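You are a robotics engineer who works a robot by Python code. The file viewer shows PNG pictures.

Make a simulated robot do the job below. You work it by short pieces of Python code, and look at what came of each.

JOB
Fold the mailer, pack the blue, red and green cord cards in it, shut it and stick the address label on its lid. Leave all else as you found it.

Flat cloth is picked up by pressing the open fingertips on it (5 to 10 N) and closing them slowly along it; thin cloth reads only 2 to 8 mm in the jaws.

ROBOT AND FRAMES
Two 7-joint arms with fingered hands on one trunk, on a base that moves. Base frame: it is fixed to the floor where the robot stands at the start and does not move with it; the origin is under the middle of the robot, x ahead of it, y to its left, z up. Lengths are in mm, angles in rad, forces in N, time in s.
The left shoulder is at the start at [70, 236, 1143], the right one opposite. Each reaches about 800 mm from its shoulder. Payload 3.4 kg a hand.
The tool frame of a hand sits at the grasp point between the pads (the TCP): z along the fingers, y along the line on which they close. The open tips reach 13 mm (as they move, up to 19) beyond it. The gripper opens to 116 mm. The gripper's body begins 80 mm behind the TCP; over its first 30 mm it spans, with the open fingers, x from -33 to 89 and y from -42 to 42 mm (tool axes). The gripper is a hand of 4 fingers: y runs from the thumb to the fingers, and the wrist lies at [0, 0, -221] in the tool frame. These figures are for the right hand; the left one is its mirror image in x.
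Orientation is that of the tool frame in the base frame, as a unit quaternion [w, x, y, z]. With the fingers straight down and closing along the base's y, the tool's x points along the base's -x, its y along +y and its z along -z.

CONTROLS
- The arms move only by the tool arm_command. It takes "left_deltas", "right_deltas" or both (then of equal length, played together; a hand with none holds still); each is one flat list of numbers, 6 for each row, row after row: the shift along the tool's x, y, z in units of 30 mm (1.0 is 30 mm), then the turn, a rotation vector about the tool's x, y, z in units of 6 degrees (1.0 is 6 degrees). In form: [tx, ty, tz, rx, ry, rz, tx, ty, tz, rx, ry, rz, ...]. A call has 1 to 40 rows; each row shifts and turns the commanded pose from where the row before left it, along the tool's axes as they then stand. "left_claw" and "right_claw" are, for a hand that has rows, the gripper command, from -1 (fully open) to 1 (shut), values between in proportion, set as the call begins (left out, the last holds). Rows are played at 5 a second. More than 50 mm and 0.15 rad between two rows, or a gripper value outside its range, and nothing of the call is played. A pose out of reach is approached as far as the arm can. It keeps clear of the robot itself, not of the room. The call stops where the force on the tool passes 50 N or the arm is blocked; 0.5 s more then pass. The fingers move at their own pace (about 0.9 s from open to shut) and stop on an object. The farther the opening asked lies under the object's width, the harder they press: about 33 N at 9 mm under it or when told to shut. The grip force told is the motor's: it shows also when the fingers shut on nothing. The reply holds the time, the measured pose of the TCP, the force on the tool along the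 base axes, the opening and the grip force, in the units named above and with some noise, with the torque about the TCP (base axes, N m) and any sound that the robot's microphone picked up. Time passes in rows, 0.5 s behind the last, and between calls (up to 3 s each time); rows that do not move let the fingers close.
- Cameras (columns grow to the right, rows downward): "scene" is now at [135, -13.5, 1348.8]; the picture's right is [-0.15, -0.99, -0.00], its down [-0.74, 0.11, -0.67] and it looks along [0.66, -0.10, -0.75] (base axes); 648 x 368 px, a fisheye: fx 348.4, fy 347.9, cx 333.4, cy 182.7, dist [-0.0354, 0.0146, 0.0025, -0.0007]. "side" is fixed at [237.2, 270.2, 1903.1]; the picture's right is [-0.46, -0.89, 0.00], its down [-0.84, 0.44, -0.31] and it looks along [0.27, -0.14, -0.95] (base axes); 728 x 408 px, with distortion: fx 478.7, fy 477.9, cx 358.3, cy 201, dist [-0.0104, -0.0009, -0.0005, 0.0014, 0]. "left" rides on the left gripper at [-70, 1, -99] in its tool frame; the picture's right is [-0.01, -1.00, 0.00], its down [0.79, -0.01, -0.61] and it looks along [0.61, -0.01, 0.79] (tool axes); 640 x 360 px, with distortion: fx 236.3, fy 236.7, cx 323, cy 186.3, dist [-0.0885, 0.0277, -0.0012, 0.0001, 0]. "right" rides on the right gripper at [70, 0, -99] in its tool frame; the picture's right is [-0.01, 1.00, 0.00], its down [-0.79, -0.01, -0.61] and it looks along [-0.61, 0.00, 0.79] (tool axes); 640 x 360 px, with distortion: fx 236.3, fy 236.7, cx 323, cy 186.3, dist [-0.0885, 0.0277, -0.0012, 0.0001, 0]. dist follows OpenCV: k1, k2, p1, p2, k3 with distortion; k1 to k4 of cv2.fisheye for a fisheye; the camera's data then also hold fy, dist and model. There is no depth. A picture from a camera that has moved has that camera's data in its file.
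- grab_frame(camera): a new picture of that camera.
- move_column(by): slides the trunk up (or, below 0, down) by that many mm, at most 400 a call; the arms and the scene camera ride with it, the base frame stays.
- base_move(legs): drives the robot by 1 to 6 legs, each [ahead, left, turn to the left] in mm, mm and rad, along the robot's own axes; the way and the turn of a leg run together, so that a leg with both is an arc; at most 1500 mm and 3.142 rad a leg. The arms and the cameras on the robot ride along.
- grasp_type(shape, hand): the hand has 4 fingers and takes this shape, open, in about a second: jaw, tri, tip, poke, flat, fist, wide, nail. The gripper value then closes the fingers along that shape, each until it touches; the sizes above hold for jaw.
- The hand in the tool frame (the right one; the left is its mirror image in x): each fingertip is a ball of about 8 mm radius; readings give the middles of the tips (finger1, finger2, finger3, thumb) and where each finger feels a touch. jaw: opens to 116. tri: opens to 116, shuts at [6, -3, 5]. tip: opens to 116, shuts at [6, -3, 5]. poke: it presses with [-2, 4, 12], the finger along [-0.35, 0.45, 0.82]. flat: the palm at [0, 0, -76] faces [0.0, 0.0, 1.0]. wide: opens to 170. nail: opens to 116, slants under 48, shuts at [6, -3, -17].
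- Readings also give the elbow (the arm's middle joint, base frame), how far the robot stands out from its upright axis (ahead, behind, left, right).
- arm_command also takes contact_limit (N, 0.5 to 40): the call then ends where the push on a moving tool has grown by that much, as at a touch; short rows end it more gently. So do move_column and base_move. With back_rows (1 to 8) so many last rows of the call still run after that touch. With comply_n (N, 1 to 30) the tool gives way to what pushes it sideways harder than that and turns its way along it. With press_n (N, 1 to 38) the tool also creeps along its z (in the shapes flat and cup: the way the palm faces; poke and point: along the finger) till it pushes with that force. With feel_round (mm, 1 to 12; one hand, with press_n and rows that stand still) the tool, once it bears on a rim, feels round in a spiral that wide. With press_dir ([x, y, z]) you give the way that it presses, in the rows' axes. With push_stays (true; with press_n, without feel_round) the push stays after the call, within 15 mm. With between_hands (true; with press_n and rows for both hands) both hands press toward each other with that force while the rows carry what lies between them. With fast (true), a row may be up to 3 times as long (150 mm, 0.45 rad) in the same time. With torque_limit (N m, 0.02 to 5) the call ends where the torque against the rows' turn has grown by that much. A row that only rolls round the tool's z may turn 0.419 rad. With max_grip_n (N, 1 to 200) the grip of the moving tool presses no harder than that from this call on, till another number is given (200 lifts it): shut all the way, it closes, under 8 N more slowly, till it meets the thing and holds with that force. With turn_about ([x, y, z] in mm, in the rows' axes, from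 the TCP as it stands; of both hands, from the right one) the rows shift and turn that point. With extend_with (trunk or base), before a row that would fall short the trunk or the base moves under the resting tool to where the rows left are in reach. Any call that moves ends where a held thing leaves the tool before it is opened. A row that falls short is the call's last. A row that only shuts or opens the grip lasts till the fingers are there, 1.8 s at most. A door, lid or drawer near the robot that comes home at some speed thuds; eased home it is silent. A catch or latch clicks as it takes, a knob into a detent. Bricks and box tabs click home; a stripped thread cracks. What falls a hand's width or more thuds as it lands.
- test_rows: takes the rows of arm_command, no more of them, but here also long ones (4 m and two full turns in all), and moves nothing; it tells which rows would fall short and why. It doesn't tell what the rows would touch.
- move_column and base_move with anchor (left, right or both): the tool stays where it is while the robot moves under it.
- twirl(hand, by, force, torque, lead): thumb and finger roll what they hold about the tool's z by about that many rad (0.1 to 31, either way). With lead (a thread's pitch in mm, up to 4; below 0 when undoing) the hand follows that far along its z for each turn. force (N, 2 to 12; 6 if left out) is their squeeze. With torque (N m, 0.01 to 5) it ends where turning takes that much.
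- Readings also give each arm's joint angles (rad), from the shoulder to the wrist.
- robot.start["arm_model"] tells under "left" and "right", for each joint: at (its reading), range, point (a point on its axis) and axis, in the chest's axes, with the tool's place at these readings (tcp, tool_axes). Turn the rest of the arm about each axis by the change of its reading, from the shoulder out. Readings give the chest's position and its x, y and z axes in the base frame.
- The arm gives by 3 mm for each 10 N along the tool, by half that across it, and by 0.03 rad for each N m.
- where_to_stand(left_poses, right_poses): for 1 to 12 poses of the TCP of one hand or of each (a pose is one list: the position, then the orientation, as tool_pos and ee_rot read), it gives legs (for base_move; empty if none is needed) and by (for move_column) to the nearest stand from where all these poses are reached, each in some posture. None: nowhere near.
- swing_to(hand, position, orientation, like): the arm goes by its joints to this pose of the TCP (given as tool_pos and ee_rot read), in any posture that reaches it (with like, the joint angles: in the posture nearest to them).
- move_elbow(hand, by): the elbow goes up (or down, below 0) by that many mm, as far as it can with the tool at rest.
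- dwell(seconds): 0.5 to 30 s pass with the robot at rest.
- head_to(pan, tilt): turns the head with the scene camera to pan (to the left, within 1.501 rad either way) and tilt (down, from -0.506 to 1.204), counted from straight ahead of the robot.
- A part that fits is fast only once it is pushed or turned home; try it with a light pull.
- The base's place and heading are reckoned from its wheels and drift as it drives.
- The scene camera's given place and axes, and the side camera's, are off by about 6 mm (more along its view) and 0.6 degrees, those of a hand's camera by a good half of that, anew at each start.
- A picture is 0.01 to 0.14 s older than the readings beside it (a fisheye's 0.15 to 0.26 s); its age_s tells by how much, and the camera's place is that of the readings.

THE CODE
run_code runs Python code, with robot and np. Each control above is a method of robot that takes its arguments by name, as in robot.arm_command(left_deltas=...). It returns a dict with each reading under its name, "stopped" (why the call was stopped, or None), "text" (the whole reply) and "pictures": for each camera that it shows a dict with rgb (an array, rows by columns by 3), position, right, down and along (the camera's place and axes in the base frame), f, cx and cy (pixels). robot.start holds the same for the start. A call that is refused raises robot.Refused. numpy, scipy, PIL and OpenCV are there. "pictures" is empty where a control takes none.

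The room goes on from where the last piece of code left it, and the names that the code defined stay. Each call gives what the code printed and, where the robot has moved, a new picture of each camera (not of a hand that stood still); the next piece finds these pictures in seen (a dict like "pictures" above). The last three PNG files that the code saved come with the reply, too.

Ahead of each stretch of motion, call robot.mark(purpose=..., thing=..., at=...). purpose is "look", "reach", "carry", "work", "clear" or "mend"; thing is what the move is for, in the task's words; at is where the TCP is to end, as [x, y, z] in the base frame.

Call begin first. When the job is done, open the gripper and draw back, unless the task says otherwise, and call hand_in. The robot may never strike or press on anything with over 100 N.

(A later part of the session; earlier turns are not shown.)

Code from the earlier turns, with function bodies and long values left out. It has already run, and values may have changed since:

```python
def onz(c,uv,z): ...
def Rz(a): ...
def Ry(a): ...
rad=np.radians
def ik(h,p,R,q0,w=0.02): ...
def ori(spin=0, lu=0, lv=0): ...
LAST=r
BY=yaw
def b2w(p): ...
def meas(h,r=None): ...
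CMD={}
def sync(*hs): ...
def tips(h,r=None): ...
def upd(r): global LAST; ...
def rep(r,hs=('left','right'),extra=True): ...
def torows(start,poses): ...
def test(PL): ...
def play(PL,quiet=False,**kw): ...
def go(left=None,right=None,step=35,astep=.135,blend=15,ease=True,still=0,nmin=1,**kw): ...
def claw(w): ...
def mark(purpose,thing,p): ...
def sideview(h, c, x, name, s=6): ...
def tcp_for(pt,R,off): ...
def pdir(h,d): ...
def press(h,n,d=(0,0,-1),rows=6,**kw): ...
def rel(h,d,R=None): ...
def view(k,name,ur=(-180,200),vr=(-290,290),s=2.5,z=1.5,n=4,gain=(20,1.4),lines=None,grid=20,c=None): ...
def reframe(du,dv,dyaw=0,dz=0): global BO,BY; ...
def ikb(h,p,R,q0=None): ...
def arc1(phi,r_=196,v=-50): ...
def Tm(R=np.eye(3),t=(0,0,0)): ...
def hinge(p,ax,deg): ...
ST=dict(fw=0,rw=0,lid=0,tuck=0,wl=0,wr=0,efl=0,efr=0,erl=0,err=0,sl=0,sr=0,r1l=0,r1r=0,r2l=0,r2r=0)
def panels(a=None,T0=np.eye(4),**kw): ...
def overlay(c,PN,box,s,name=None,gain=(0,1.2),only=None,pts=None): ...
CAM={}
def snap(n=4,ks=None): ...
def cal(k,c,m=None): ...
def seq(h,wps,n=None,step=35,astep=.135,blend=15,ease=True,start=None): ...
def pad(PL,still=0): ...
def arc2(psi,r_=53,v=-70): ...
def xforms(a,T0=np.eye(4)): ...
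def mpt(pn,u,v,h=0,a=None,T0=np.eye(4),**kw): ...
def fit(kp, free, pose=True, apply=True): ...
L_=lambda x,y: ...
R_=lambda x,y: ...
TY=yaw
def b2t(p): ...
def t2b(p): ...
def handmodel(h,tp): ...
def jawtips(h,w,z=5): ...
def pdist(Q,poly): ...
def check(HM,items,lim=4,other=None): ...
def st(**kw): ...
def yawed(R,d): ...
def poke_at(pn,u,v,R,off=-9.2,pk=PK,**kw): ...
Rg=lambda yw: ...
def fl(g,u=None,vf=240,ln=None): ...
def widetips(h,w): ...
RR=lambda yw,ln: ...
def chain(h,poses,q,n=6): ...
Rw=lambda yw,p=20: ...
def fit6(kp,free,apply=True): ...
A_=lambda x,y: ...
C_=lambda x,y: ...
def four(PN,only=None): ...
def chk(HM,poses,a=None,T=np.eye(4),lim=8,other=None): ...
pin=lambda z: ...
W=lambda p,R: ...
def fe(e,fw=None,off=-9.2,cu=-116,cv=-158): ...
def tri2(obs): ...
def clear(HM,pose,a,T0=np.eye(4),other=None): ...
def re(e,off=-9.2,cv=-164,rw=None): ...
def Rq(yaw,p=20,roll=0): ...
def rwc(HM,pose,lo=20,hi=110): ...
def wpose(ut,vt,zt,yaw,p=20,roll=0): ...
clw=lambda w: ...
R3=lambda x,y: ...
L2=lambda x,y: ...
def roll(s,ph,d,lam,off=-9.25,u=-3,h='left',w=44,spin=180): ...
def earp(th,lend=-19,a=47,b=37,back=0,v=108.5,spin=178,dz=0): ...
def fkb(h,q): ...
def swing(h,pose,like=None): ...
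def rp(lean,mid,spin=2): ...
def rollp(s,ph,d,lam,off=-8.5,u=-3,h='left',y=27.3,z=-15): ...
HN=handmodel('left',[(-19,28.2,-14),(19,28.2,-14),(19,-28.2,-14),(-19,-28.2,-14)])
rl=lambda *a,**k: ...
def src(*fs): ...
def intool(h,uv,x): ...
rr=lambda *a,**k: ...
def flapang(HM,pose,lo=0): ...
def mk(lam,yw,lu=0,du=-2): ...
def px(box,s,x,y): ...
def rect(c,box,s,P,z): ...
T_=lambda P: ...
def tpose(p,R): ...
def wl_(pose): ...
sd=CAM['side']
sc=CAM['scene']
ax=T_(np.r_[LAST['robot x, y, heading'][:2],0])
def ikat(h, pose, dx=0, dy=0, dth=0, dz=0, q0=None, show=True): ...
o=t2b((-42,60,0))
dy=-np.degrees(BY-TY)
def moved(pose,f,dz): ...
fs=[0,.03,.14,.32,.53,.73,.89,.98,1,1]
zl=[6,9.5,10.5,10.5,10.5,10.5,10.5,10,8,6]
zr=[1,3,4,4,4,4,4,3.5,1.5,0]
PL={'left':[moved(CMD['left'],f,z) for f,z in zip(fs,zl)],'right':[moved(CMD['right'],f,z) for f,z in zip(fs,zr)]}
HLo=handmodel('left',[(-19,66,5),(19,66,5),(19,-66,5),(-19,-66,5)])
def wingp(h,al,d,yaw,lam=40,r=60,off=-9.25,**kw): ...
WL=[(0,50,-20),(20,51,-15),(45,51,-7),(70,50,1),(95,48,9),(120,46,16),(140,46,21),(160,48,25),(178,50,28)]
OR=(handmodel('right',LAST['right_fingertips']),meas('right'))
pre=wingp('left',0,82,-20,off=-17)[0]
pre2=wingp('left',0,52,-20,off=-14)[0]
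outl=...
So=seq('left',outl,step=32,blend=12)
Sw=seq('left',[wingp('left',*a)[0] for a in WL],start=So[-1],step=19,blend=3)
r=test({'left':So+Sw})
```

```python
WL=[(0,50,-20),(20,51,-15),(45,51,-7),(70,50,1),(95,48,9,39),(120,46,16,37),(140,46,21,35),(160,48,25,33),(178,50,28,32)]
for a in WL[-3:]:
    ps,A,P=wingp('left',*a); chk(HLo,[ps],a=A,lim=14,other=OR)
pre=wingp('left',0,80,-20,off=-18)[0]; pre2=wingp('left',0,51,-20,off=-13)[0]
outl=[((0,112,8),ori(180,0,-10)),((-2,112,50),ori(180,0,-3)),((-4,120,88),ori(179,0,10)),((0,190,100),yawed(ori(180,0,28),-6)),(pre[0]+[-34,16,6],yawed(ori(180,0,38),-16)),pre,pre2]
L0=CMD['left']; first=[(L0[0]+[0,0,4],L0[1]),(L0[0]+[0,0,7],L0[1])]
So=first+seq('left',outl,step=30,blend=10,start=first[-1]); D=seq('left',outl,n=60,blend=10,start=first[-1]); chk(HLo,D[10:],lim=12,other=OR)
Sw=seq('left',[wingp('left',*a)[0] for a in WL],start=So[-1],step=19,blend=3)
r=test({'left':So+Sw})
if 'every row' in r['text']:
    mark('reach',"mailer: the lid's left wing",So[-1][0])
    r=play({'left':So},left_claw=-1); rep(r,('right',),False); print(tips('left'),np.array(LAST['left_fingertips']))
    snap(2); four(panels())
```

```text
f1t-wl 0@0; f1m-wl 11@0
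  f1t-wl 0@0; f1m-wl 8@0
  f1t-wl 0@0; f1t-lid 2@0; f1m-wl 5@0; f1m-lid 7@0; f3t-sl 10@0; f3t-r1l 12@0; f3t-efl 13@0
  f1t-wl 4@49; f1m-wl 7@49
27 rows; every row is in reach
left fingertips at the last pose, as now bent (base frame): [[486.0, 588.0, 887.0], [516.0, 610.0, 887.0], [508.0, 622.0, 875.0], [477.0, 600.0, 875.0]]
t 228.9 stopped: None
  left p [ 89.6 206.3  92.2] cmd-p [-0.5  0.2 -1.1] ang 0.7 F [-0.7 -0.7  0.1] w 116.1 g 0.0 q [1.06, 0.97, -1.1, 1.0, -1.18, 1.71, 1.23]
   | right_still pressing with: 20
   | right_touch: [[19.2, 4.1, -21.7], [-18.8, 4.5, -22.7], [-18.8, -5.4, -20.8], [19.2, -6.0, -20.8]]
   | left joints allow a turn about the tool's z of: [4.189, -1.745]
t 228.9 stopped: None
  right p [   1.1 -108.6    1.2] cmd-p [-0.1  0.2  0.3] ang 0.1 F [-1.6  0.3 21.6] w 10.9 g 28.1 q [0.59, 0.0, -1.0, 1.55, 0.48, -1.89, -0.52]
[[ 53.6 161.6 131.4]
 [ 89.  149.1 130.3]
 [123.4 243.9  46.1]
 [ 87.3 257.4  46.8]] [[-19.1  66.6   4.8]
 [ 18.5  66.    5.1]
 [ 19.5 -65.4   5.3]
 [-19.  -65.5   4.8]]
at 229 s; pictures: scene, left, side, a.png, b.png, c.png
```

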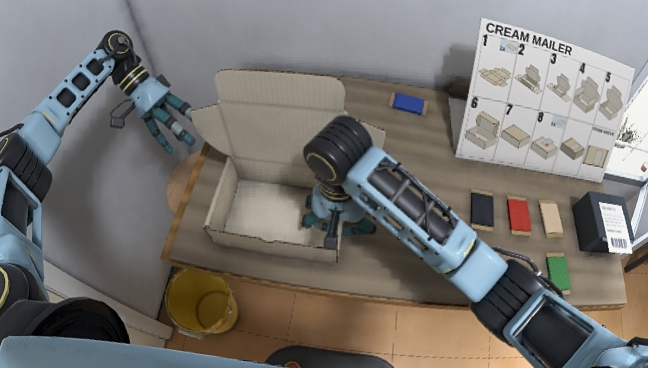

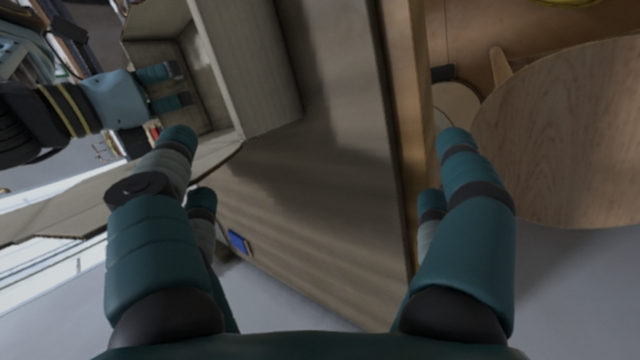

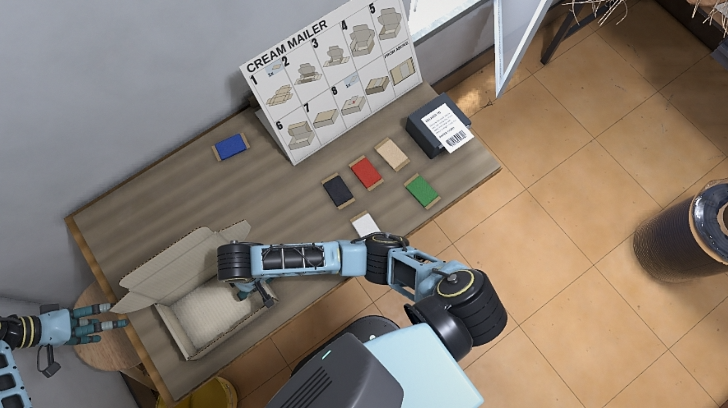

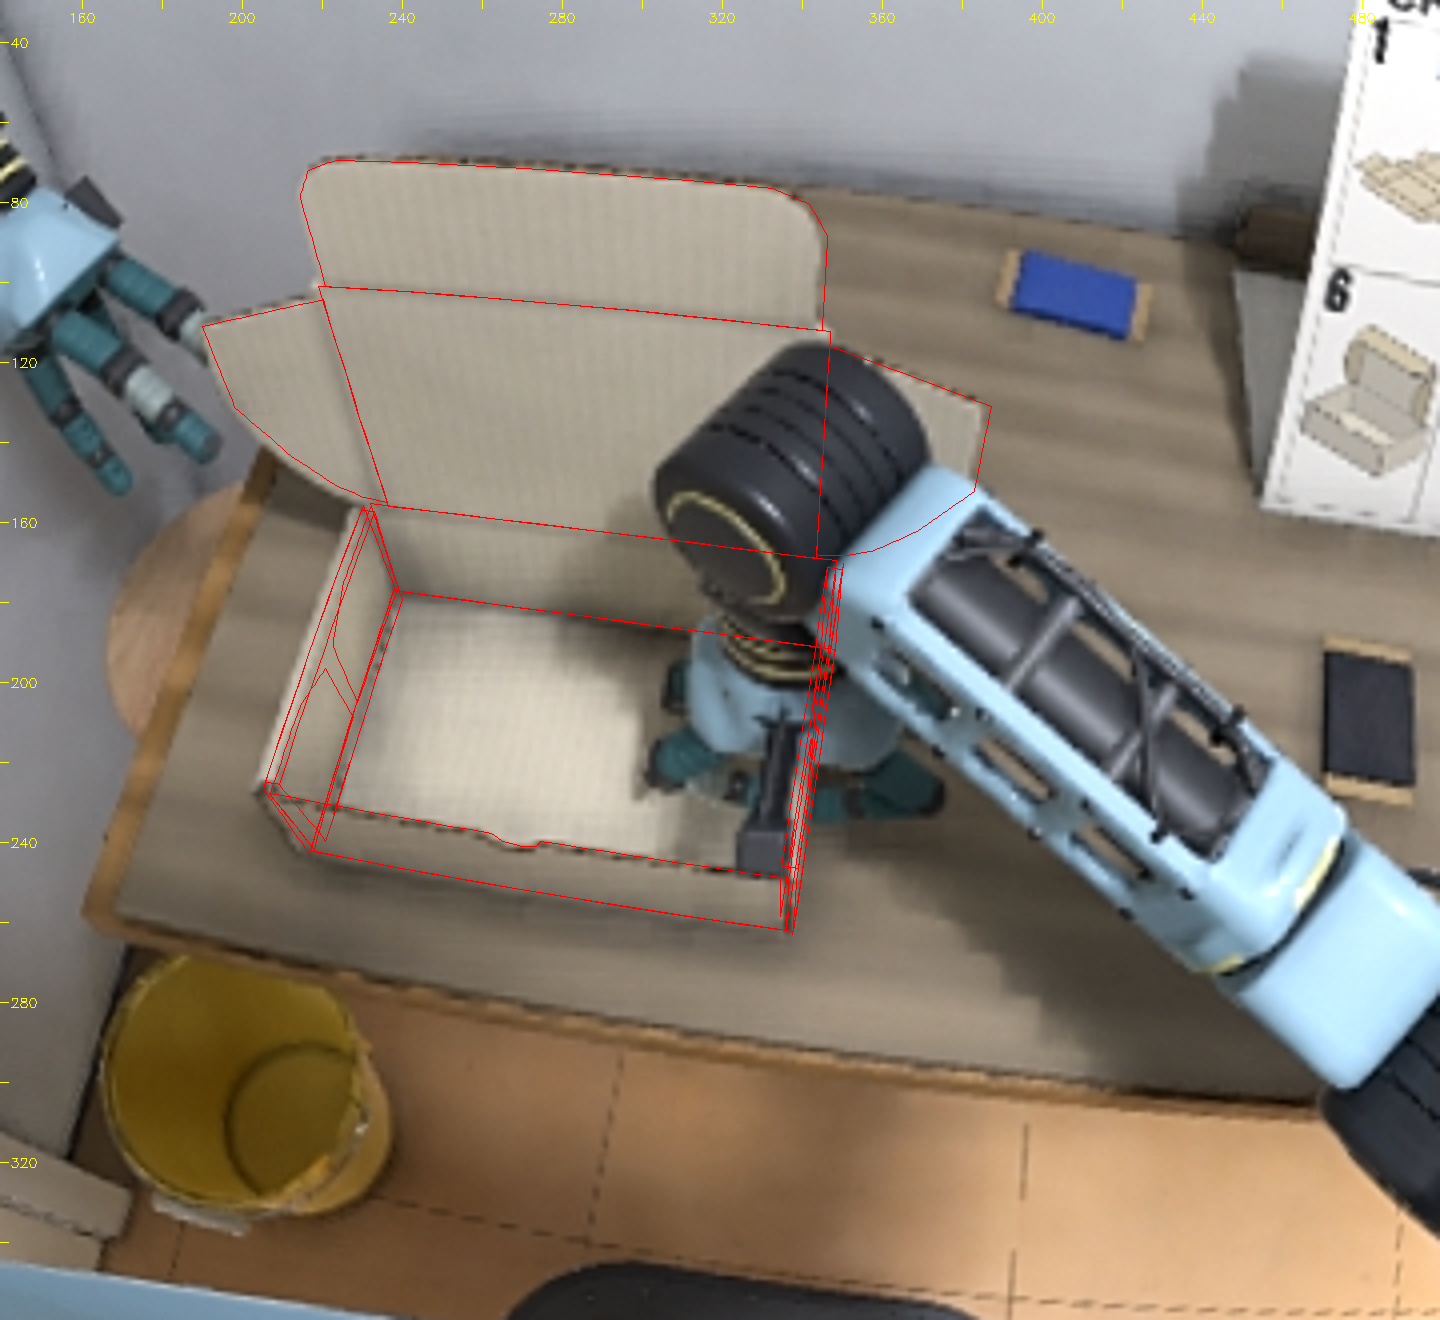

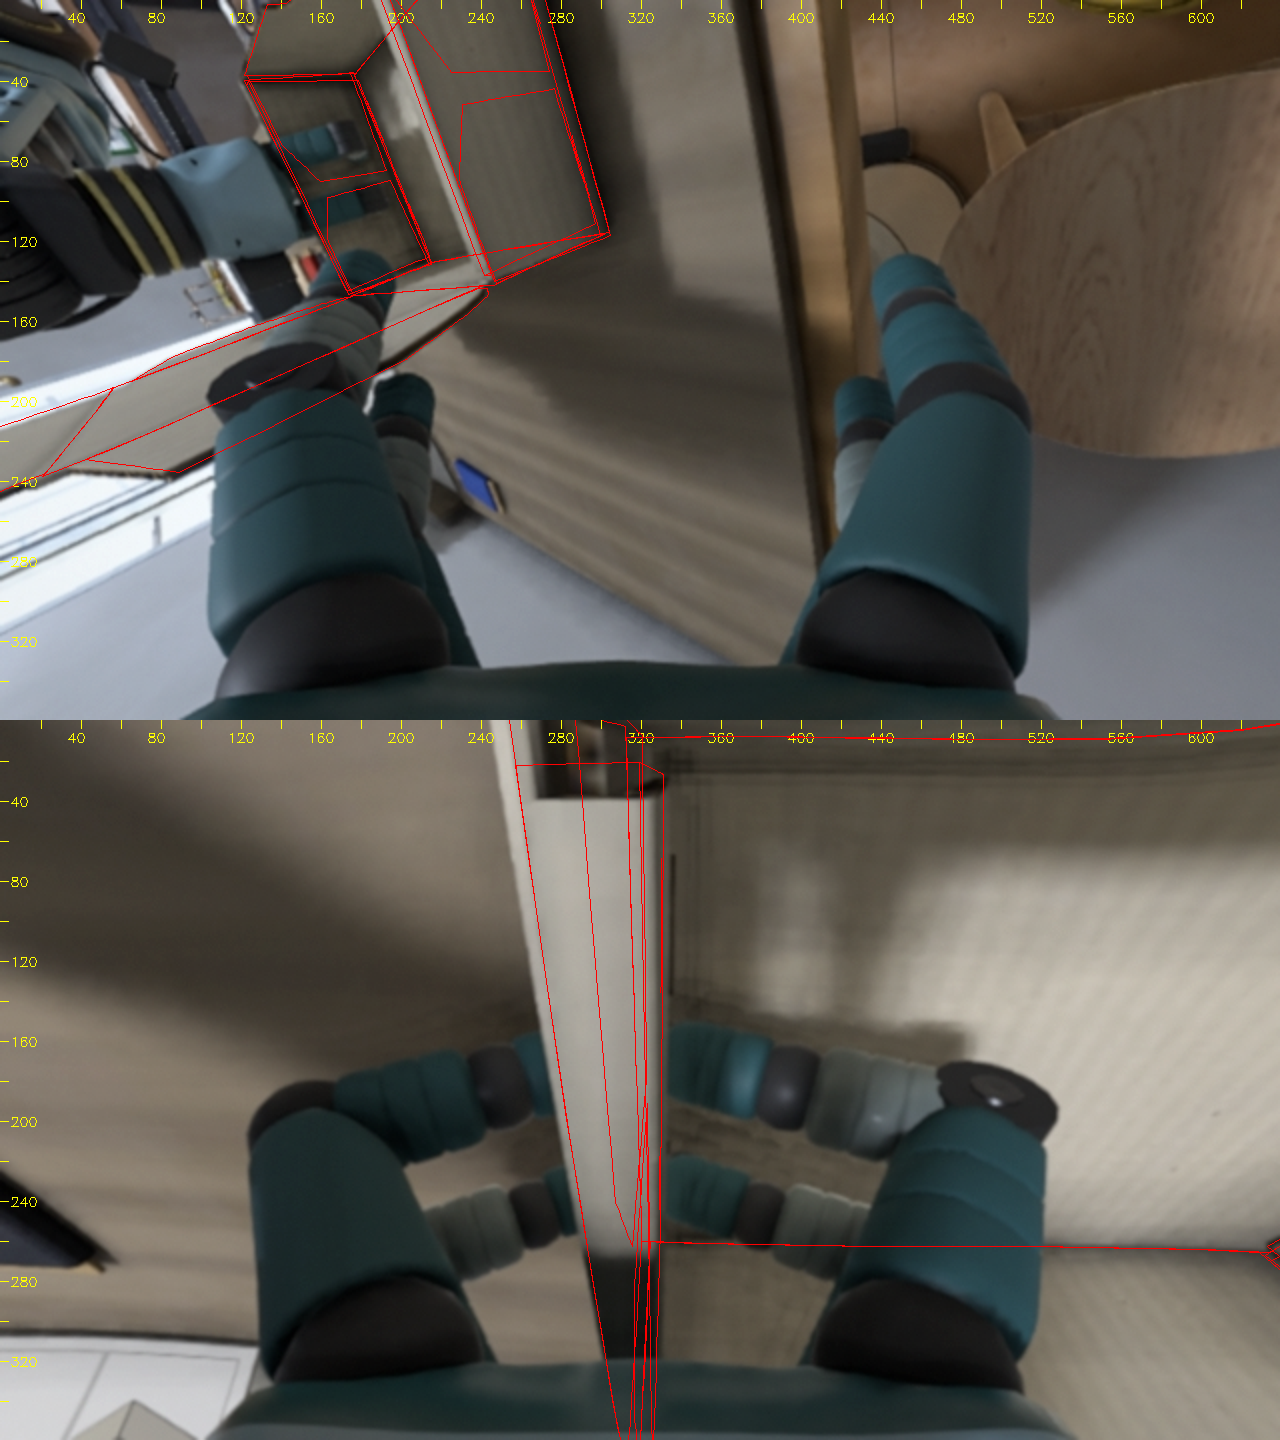

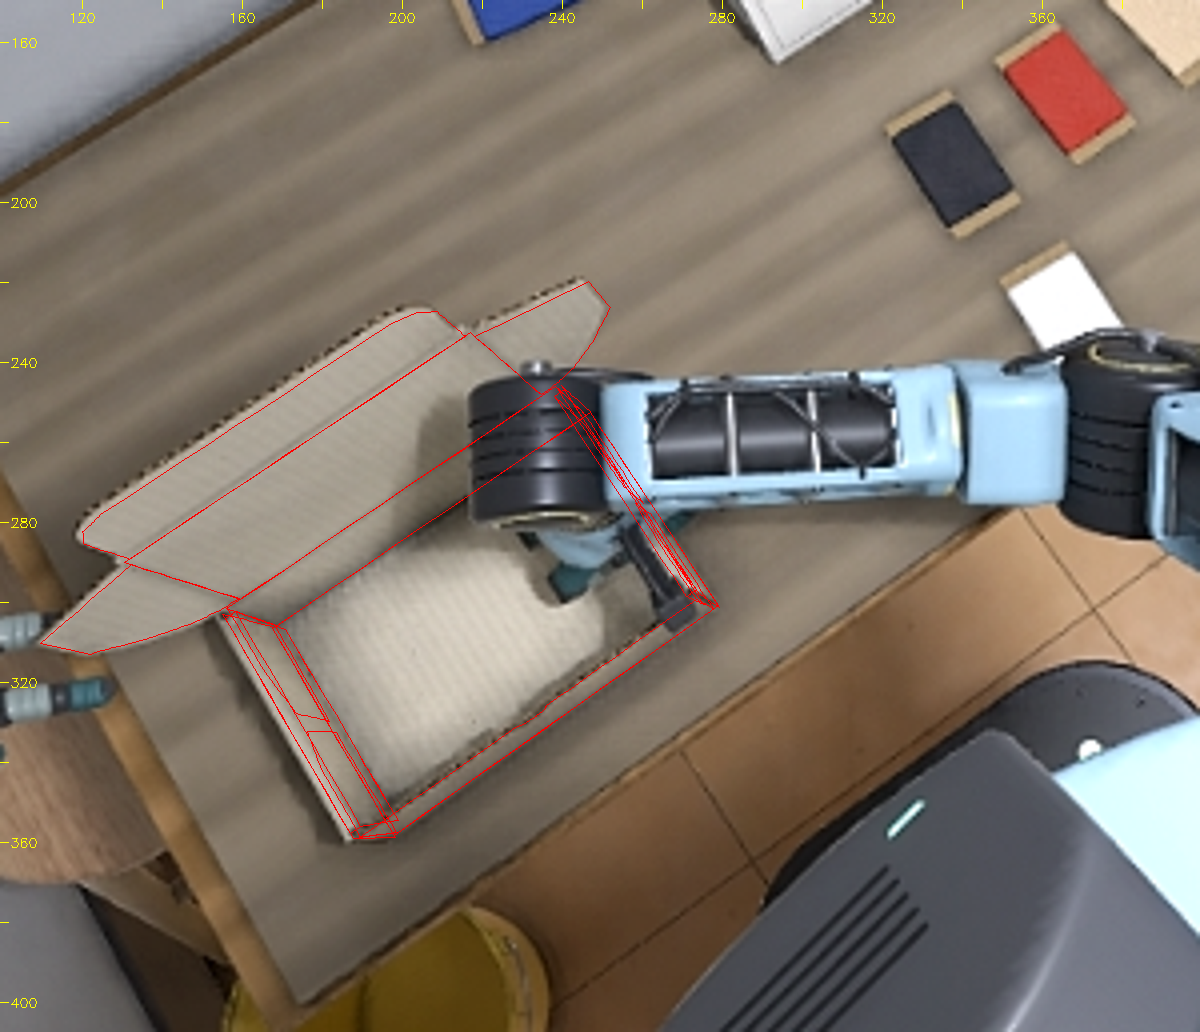

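```python
Sw=seq('left',[wingp('left',*a)[0] for a in WL],step=17,blend=3); print(len(Sw))
mark('work',"mailer: crease the lid's left wing",Sw[-1][0])
r=play({'left':Sw}); rep(r,('right',),False); print(tips('left'))
snap(2); four(panels(wl=172))
```

```text
13
t 232.0 stopped: None
  left p [20.  90.1 99.5] cmd-p [ 0.3  1.5 -0.1] ang 0.6 F [-2.1  0.2 -0.6] w 116.1 g 0.1 q [0.83, 1.48, -1.12, 2.19, -1.55, 0.87, 2.67]
   | left_touch: [-, [22.9, 73.3, 8.4], -, -]
   | right_still pressing with: 20
   | right_touch: [[18.2, 4.6, -21.5], [-19.2, 3.8, -21.9], [-18.7, -5.4, -20.6], [19.1, -5.8, -21.1]]
   | left joints allow a turn about the tool's z of: [5.585, -0.349]
t 232.0 stopped: None
  right p [  -0.2 -108.     1.1] cmd-p [ 1.3 -0.4  0.4] ang 0.1 F [-0.2 -0.7 20.3] w 11.0 g 27.5 q [0.59, 0.0, -1.0, 1.55, 0.48, -1.89, -0.52]
[[ 30.9  28.7 130.1]
 [ 63.9  46.6 129.5]
 [ 12.5 146.2  60.9]
 [-21.7 128.5  61.3]]
at 232 s; pictures: scene, left, side, a.png, b.png, c.png
```

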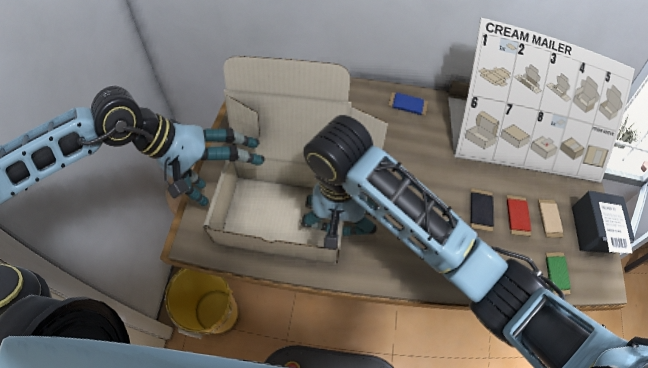

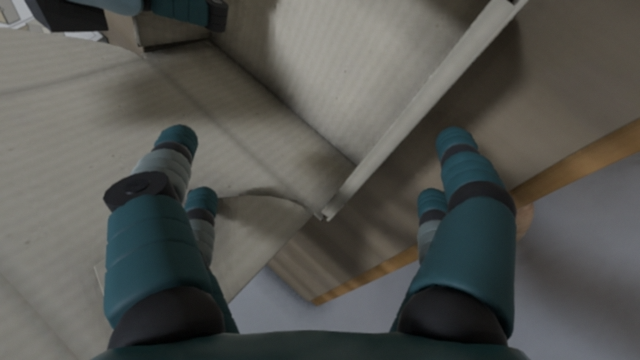

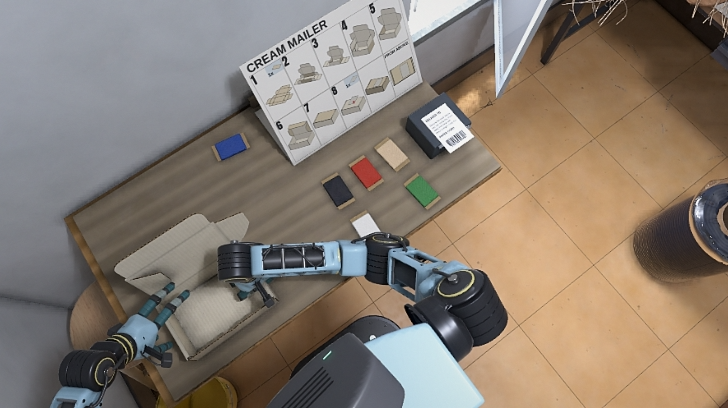

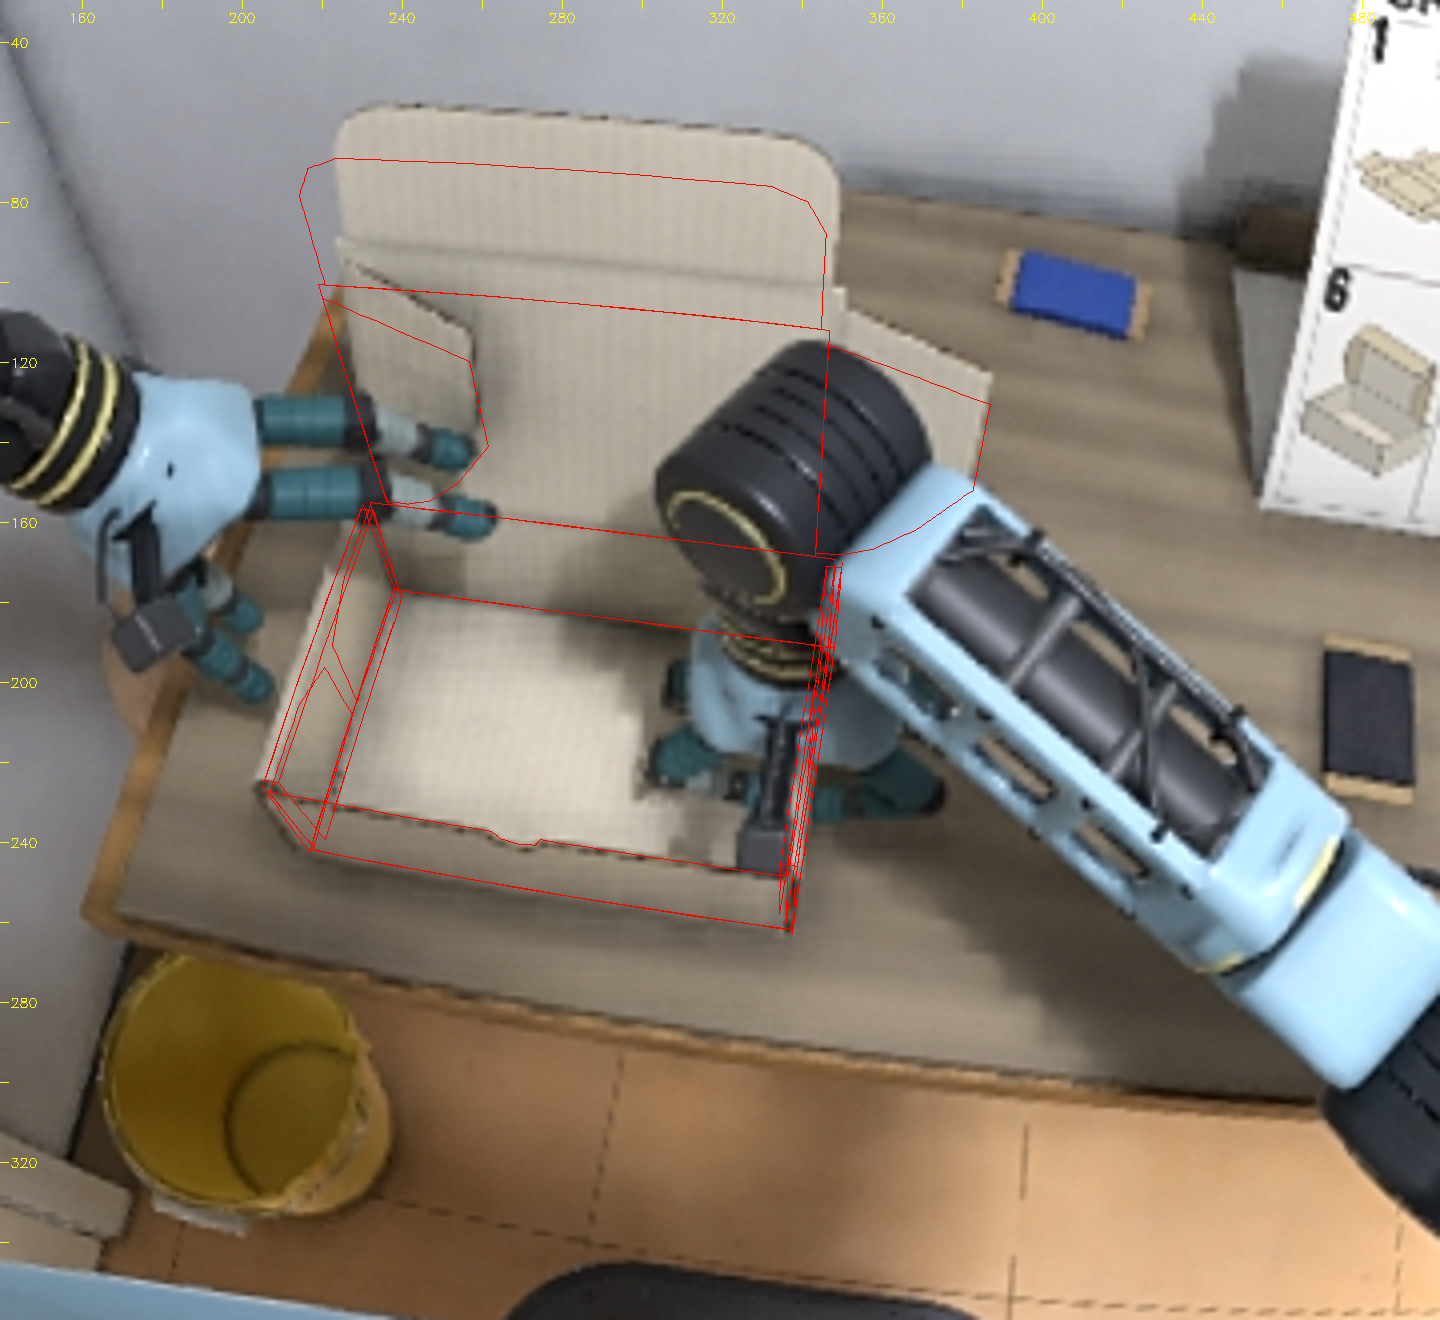

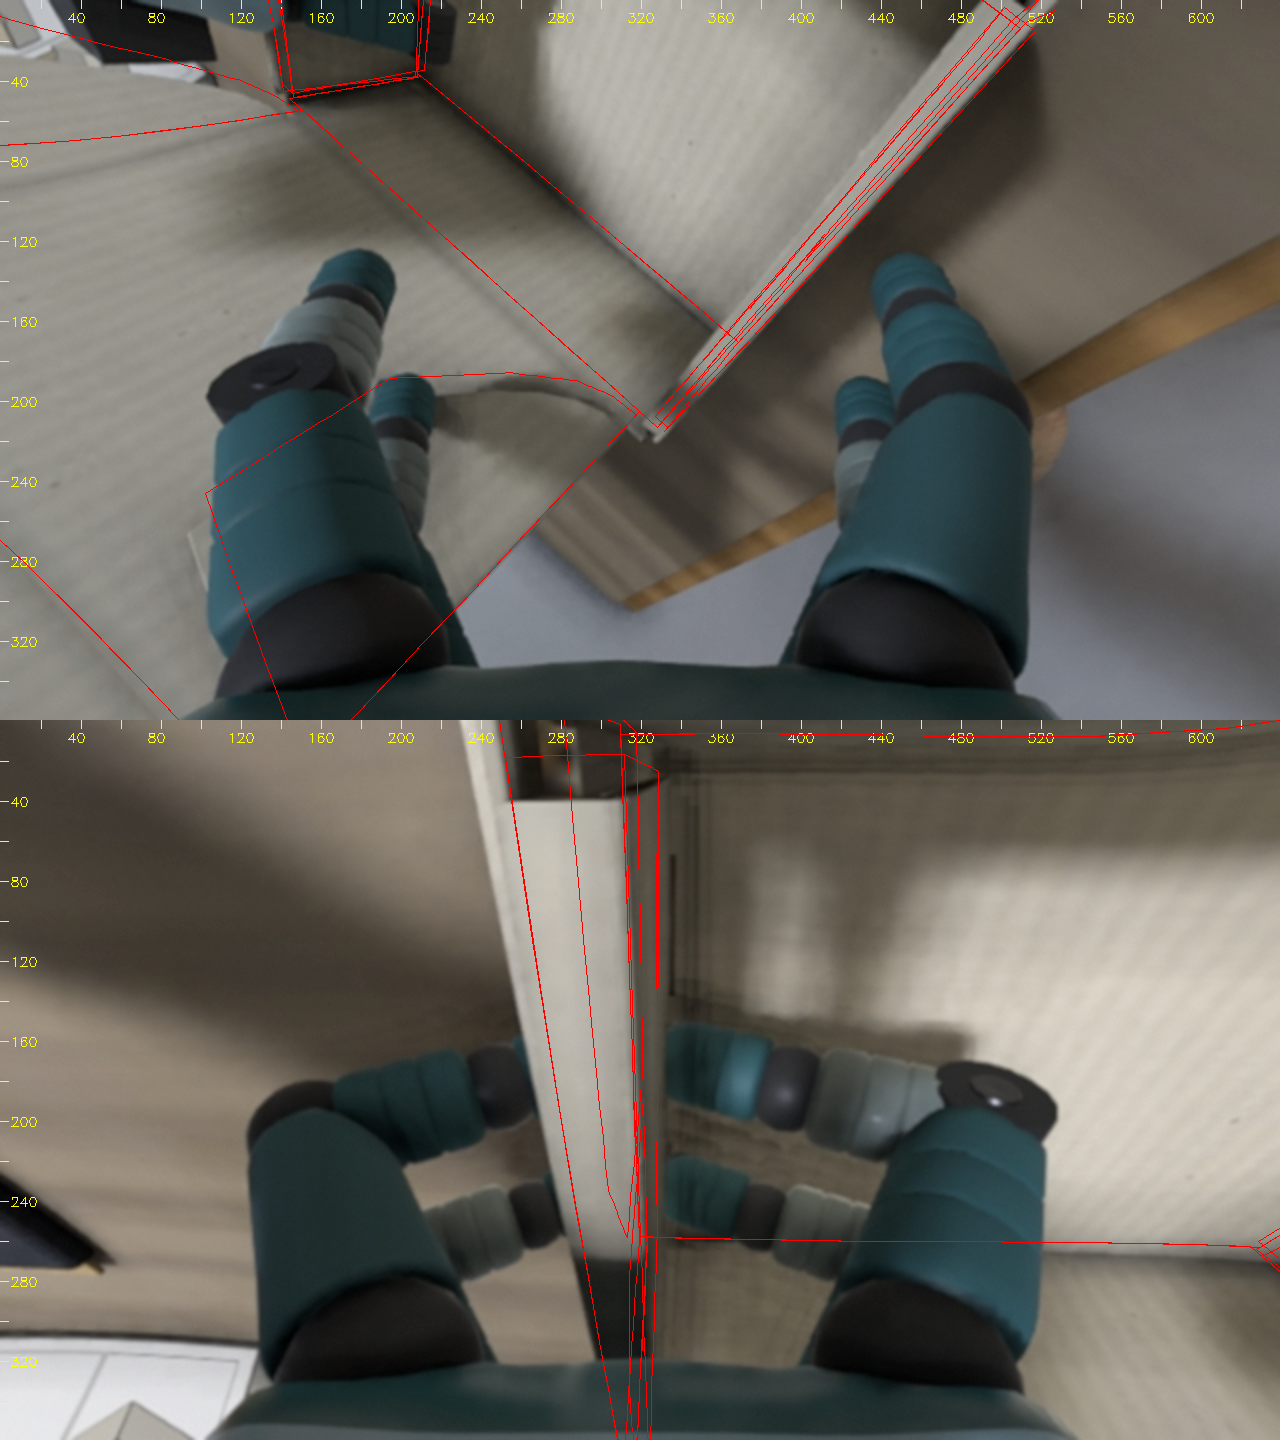

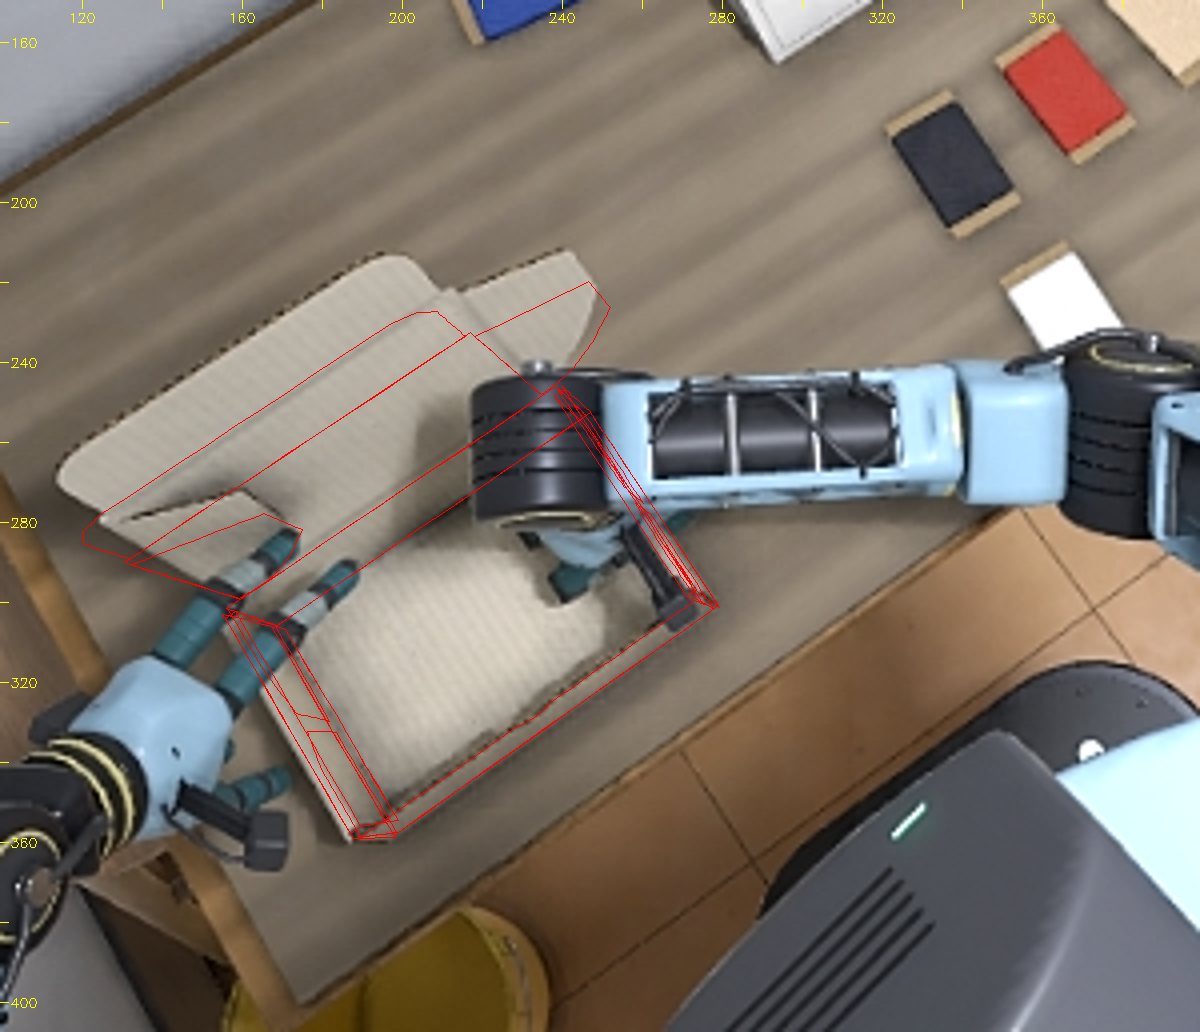

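```python
kp=[A_(470,331)+('wl',252,160),A_(992,374)+('wr',252,-160),A_(336,238)+('lid',279.5,98.5),A_(846,290)+('lid',279.5,-98.5),A_(262,791)+('fw',-140.5,107.5),
C_(241,490)+('wl',252,160),C_(571,249)+('wr',252,-160),C_(99,520)+('lid',279.5,98.5),C_(452,287)+('lid',279.5,-98.5),L_(187,534)+('wl',252,160),L_(645,438)+('rw',140.5,107.5),L_(1022,14)+('r1l',-70,183)]
ST.update(wl=163,lid=-8)
x=fit(kp,['wl','lid','rw','wr'],apply=False)
```

```text
pose [-0.9 -0.4 -0.3] {'wl': 160.2, 'lid': 0.7, 'rw': 80.0, 'wr': 5.6} res [1.  0.6 2.  1.7 1.1 1.5 0.8 1.1 1.3 9.8 1.4 0.6]
at 232 s; pictures: none, as the robot has not moved
```

```python
ST.update(rw=84,lid=2)
def rimp(h,z,u=-12,v=108,lam=25,yaw=0):
    sg=1 if h=='left' else -1; R=yawed(ori(180 if h=='left' else 0,0,sg*lam),sg*yaw)
    y=66*np.sign((R.T@[0,-sg,0])[1]); return (tcp_for((u,sg*v,z),R,(0,y,5)),R)
wl=[wingp('left',*a)[0] for a in [(145,52,22,33),(120,53,16,33),(95,55,9,31)]]+[rimp('left',112,u=-8,v=116,lam=27,yaw=2),rimp('left',100,u=-14,v=110)]
S=seq('left',wl,step=22,blend=6); chk(HLo,S[-2:],a=st(wl=85),lim=20,other=OR)
r=test({'left':S})
if 'every row' in r['text']:
    mark('clear',"mailer: let the lid's left wing go",S[-1][0])
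    r=play({'left':S}); print(tips('left'))
    snap(2); four(panels(wl=88))
```

```text
f1t-wl 15@0; f1m-wl 17@0
7 rows; every row is in reach
left fingertips at the last pose, as now bent (base frame): [[448.0, 607.0, 864.0], [485.0, 612.0, 864.0], [468.0, 731.0, 809.0], [430.0, 725.0, 809.0]]
t 233.9 stopped: None
  left p [-13.3 171.6  77.9] cmd-p [-0.7  0.3 -1.3] ang 0.6 F [-1.  -0.6  0. ] w 116.1 g 0.1 q [0.8, 1.53, -1.1, 1.98, -1.3, 1.14, 1.9]
   | right_still pressing with: 20
   | right_touch: [[18.8, 4.2, -22.4], [-19.2, 4.5, -22.1], [-19.5, -5.3, -21.2], [19.0, -5.8, -20.9]]
   | left joints allow a turn about the tool's z of: [4.887, -1.047]
[[-32.2 109.  101.3]
 [  5.4 109.5 100.5]
 [  5.9 229.   45.8]
 [-32.6 229.2  46.5]]
at 234 s; pictures: scene, left, side, a.png, b.png, c.png
```

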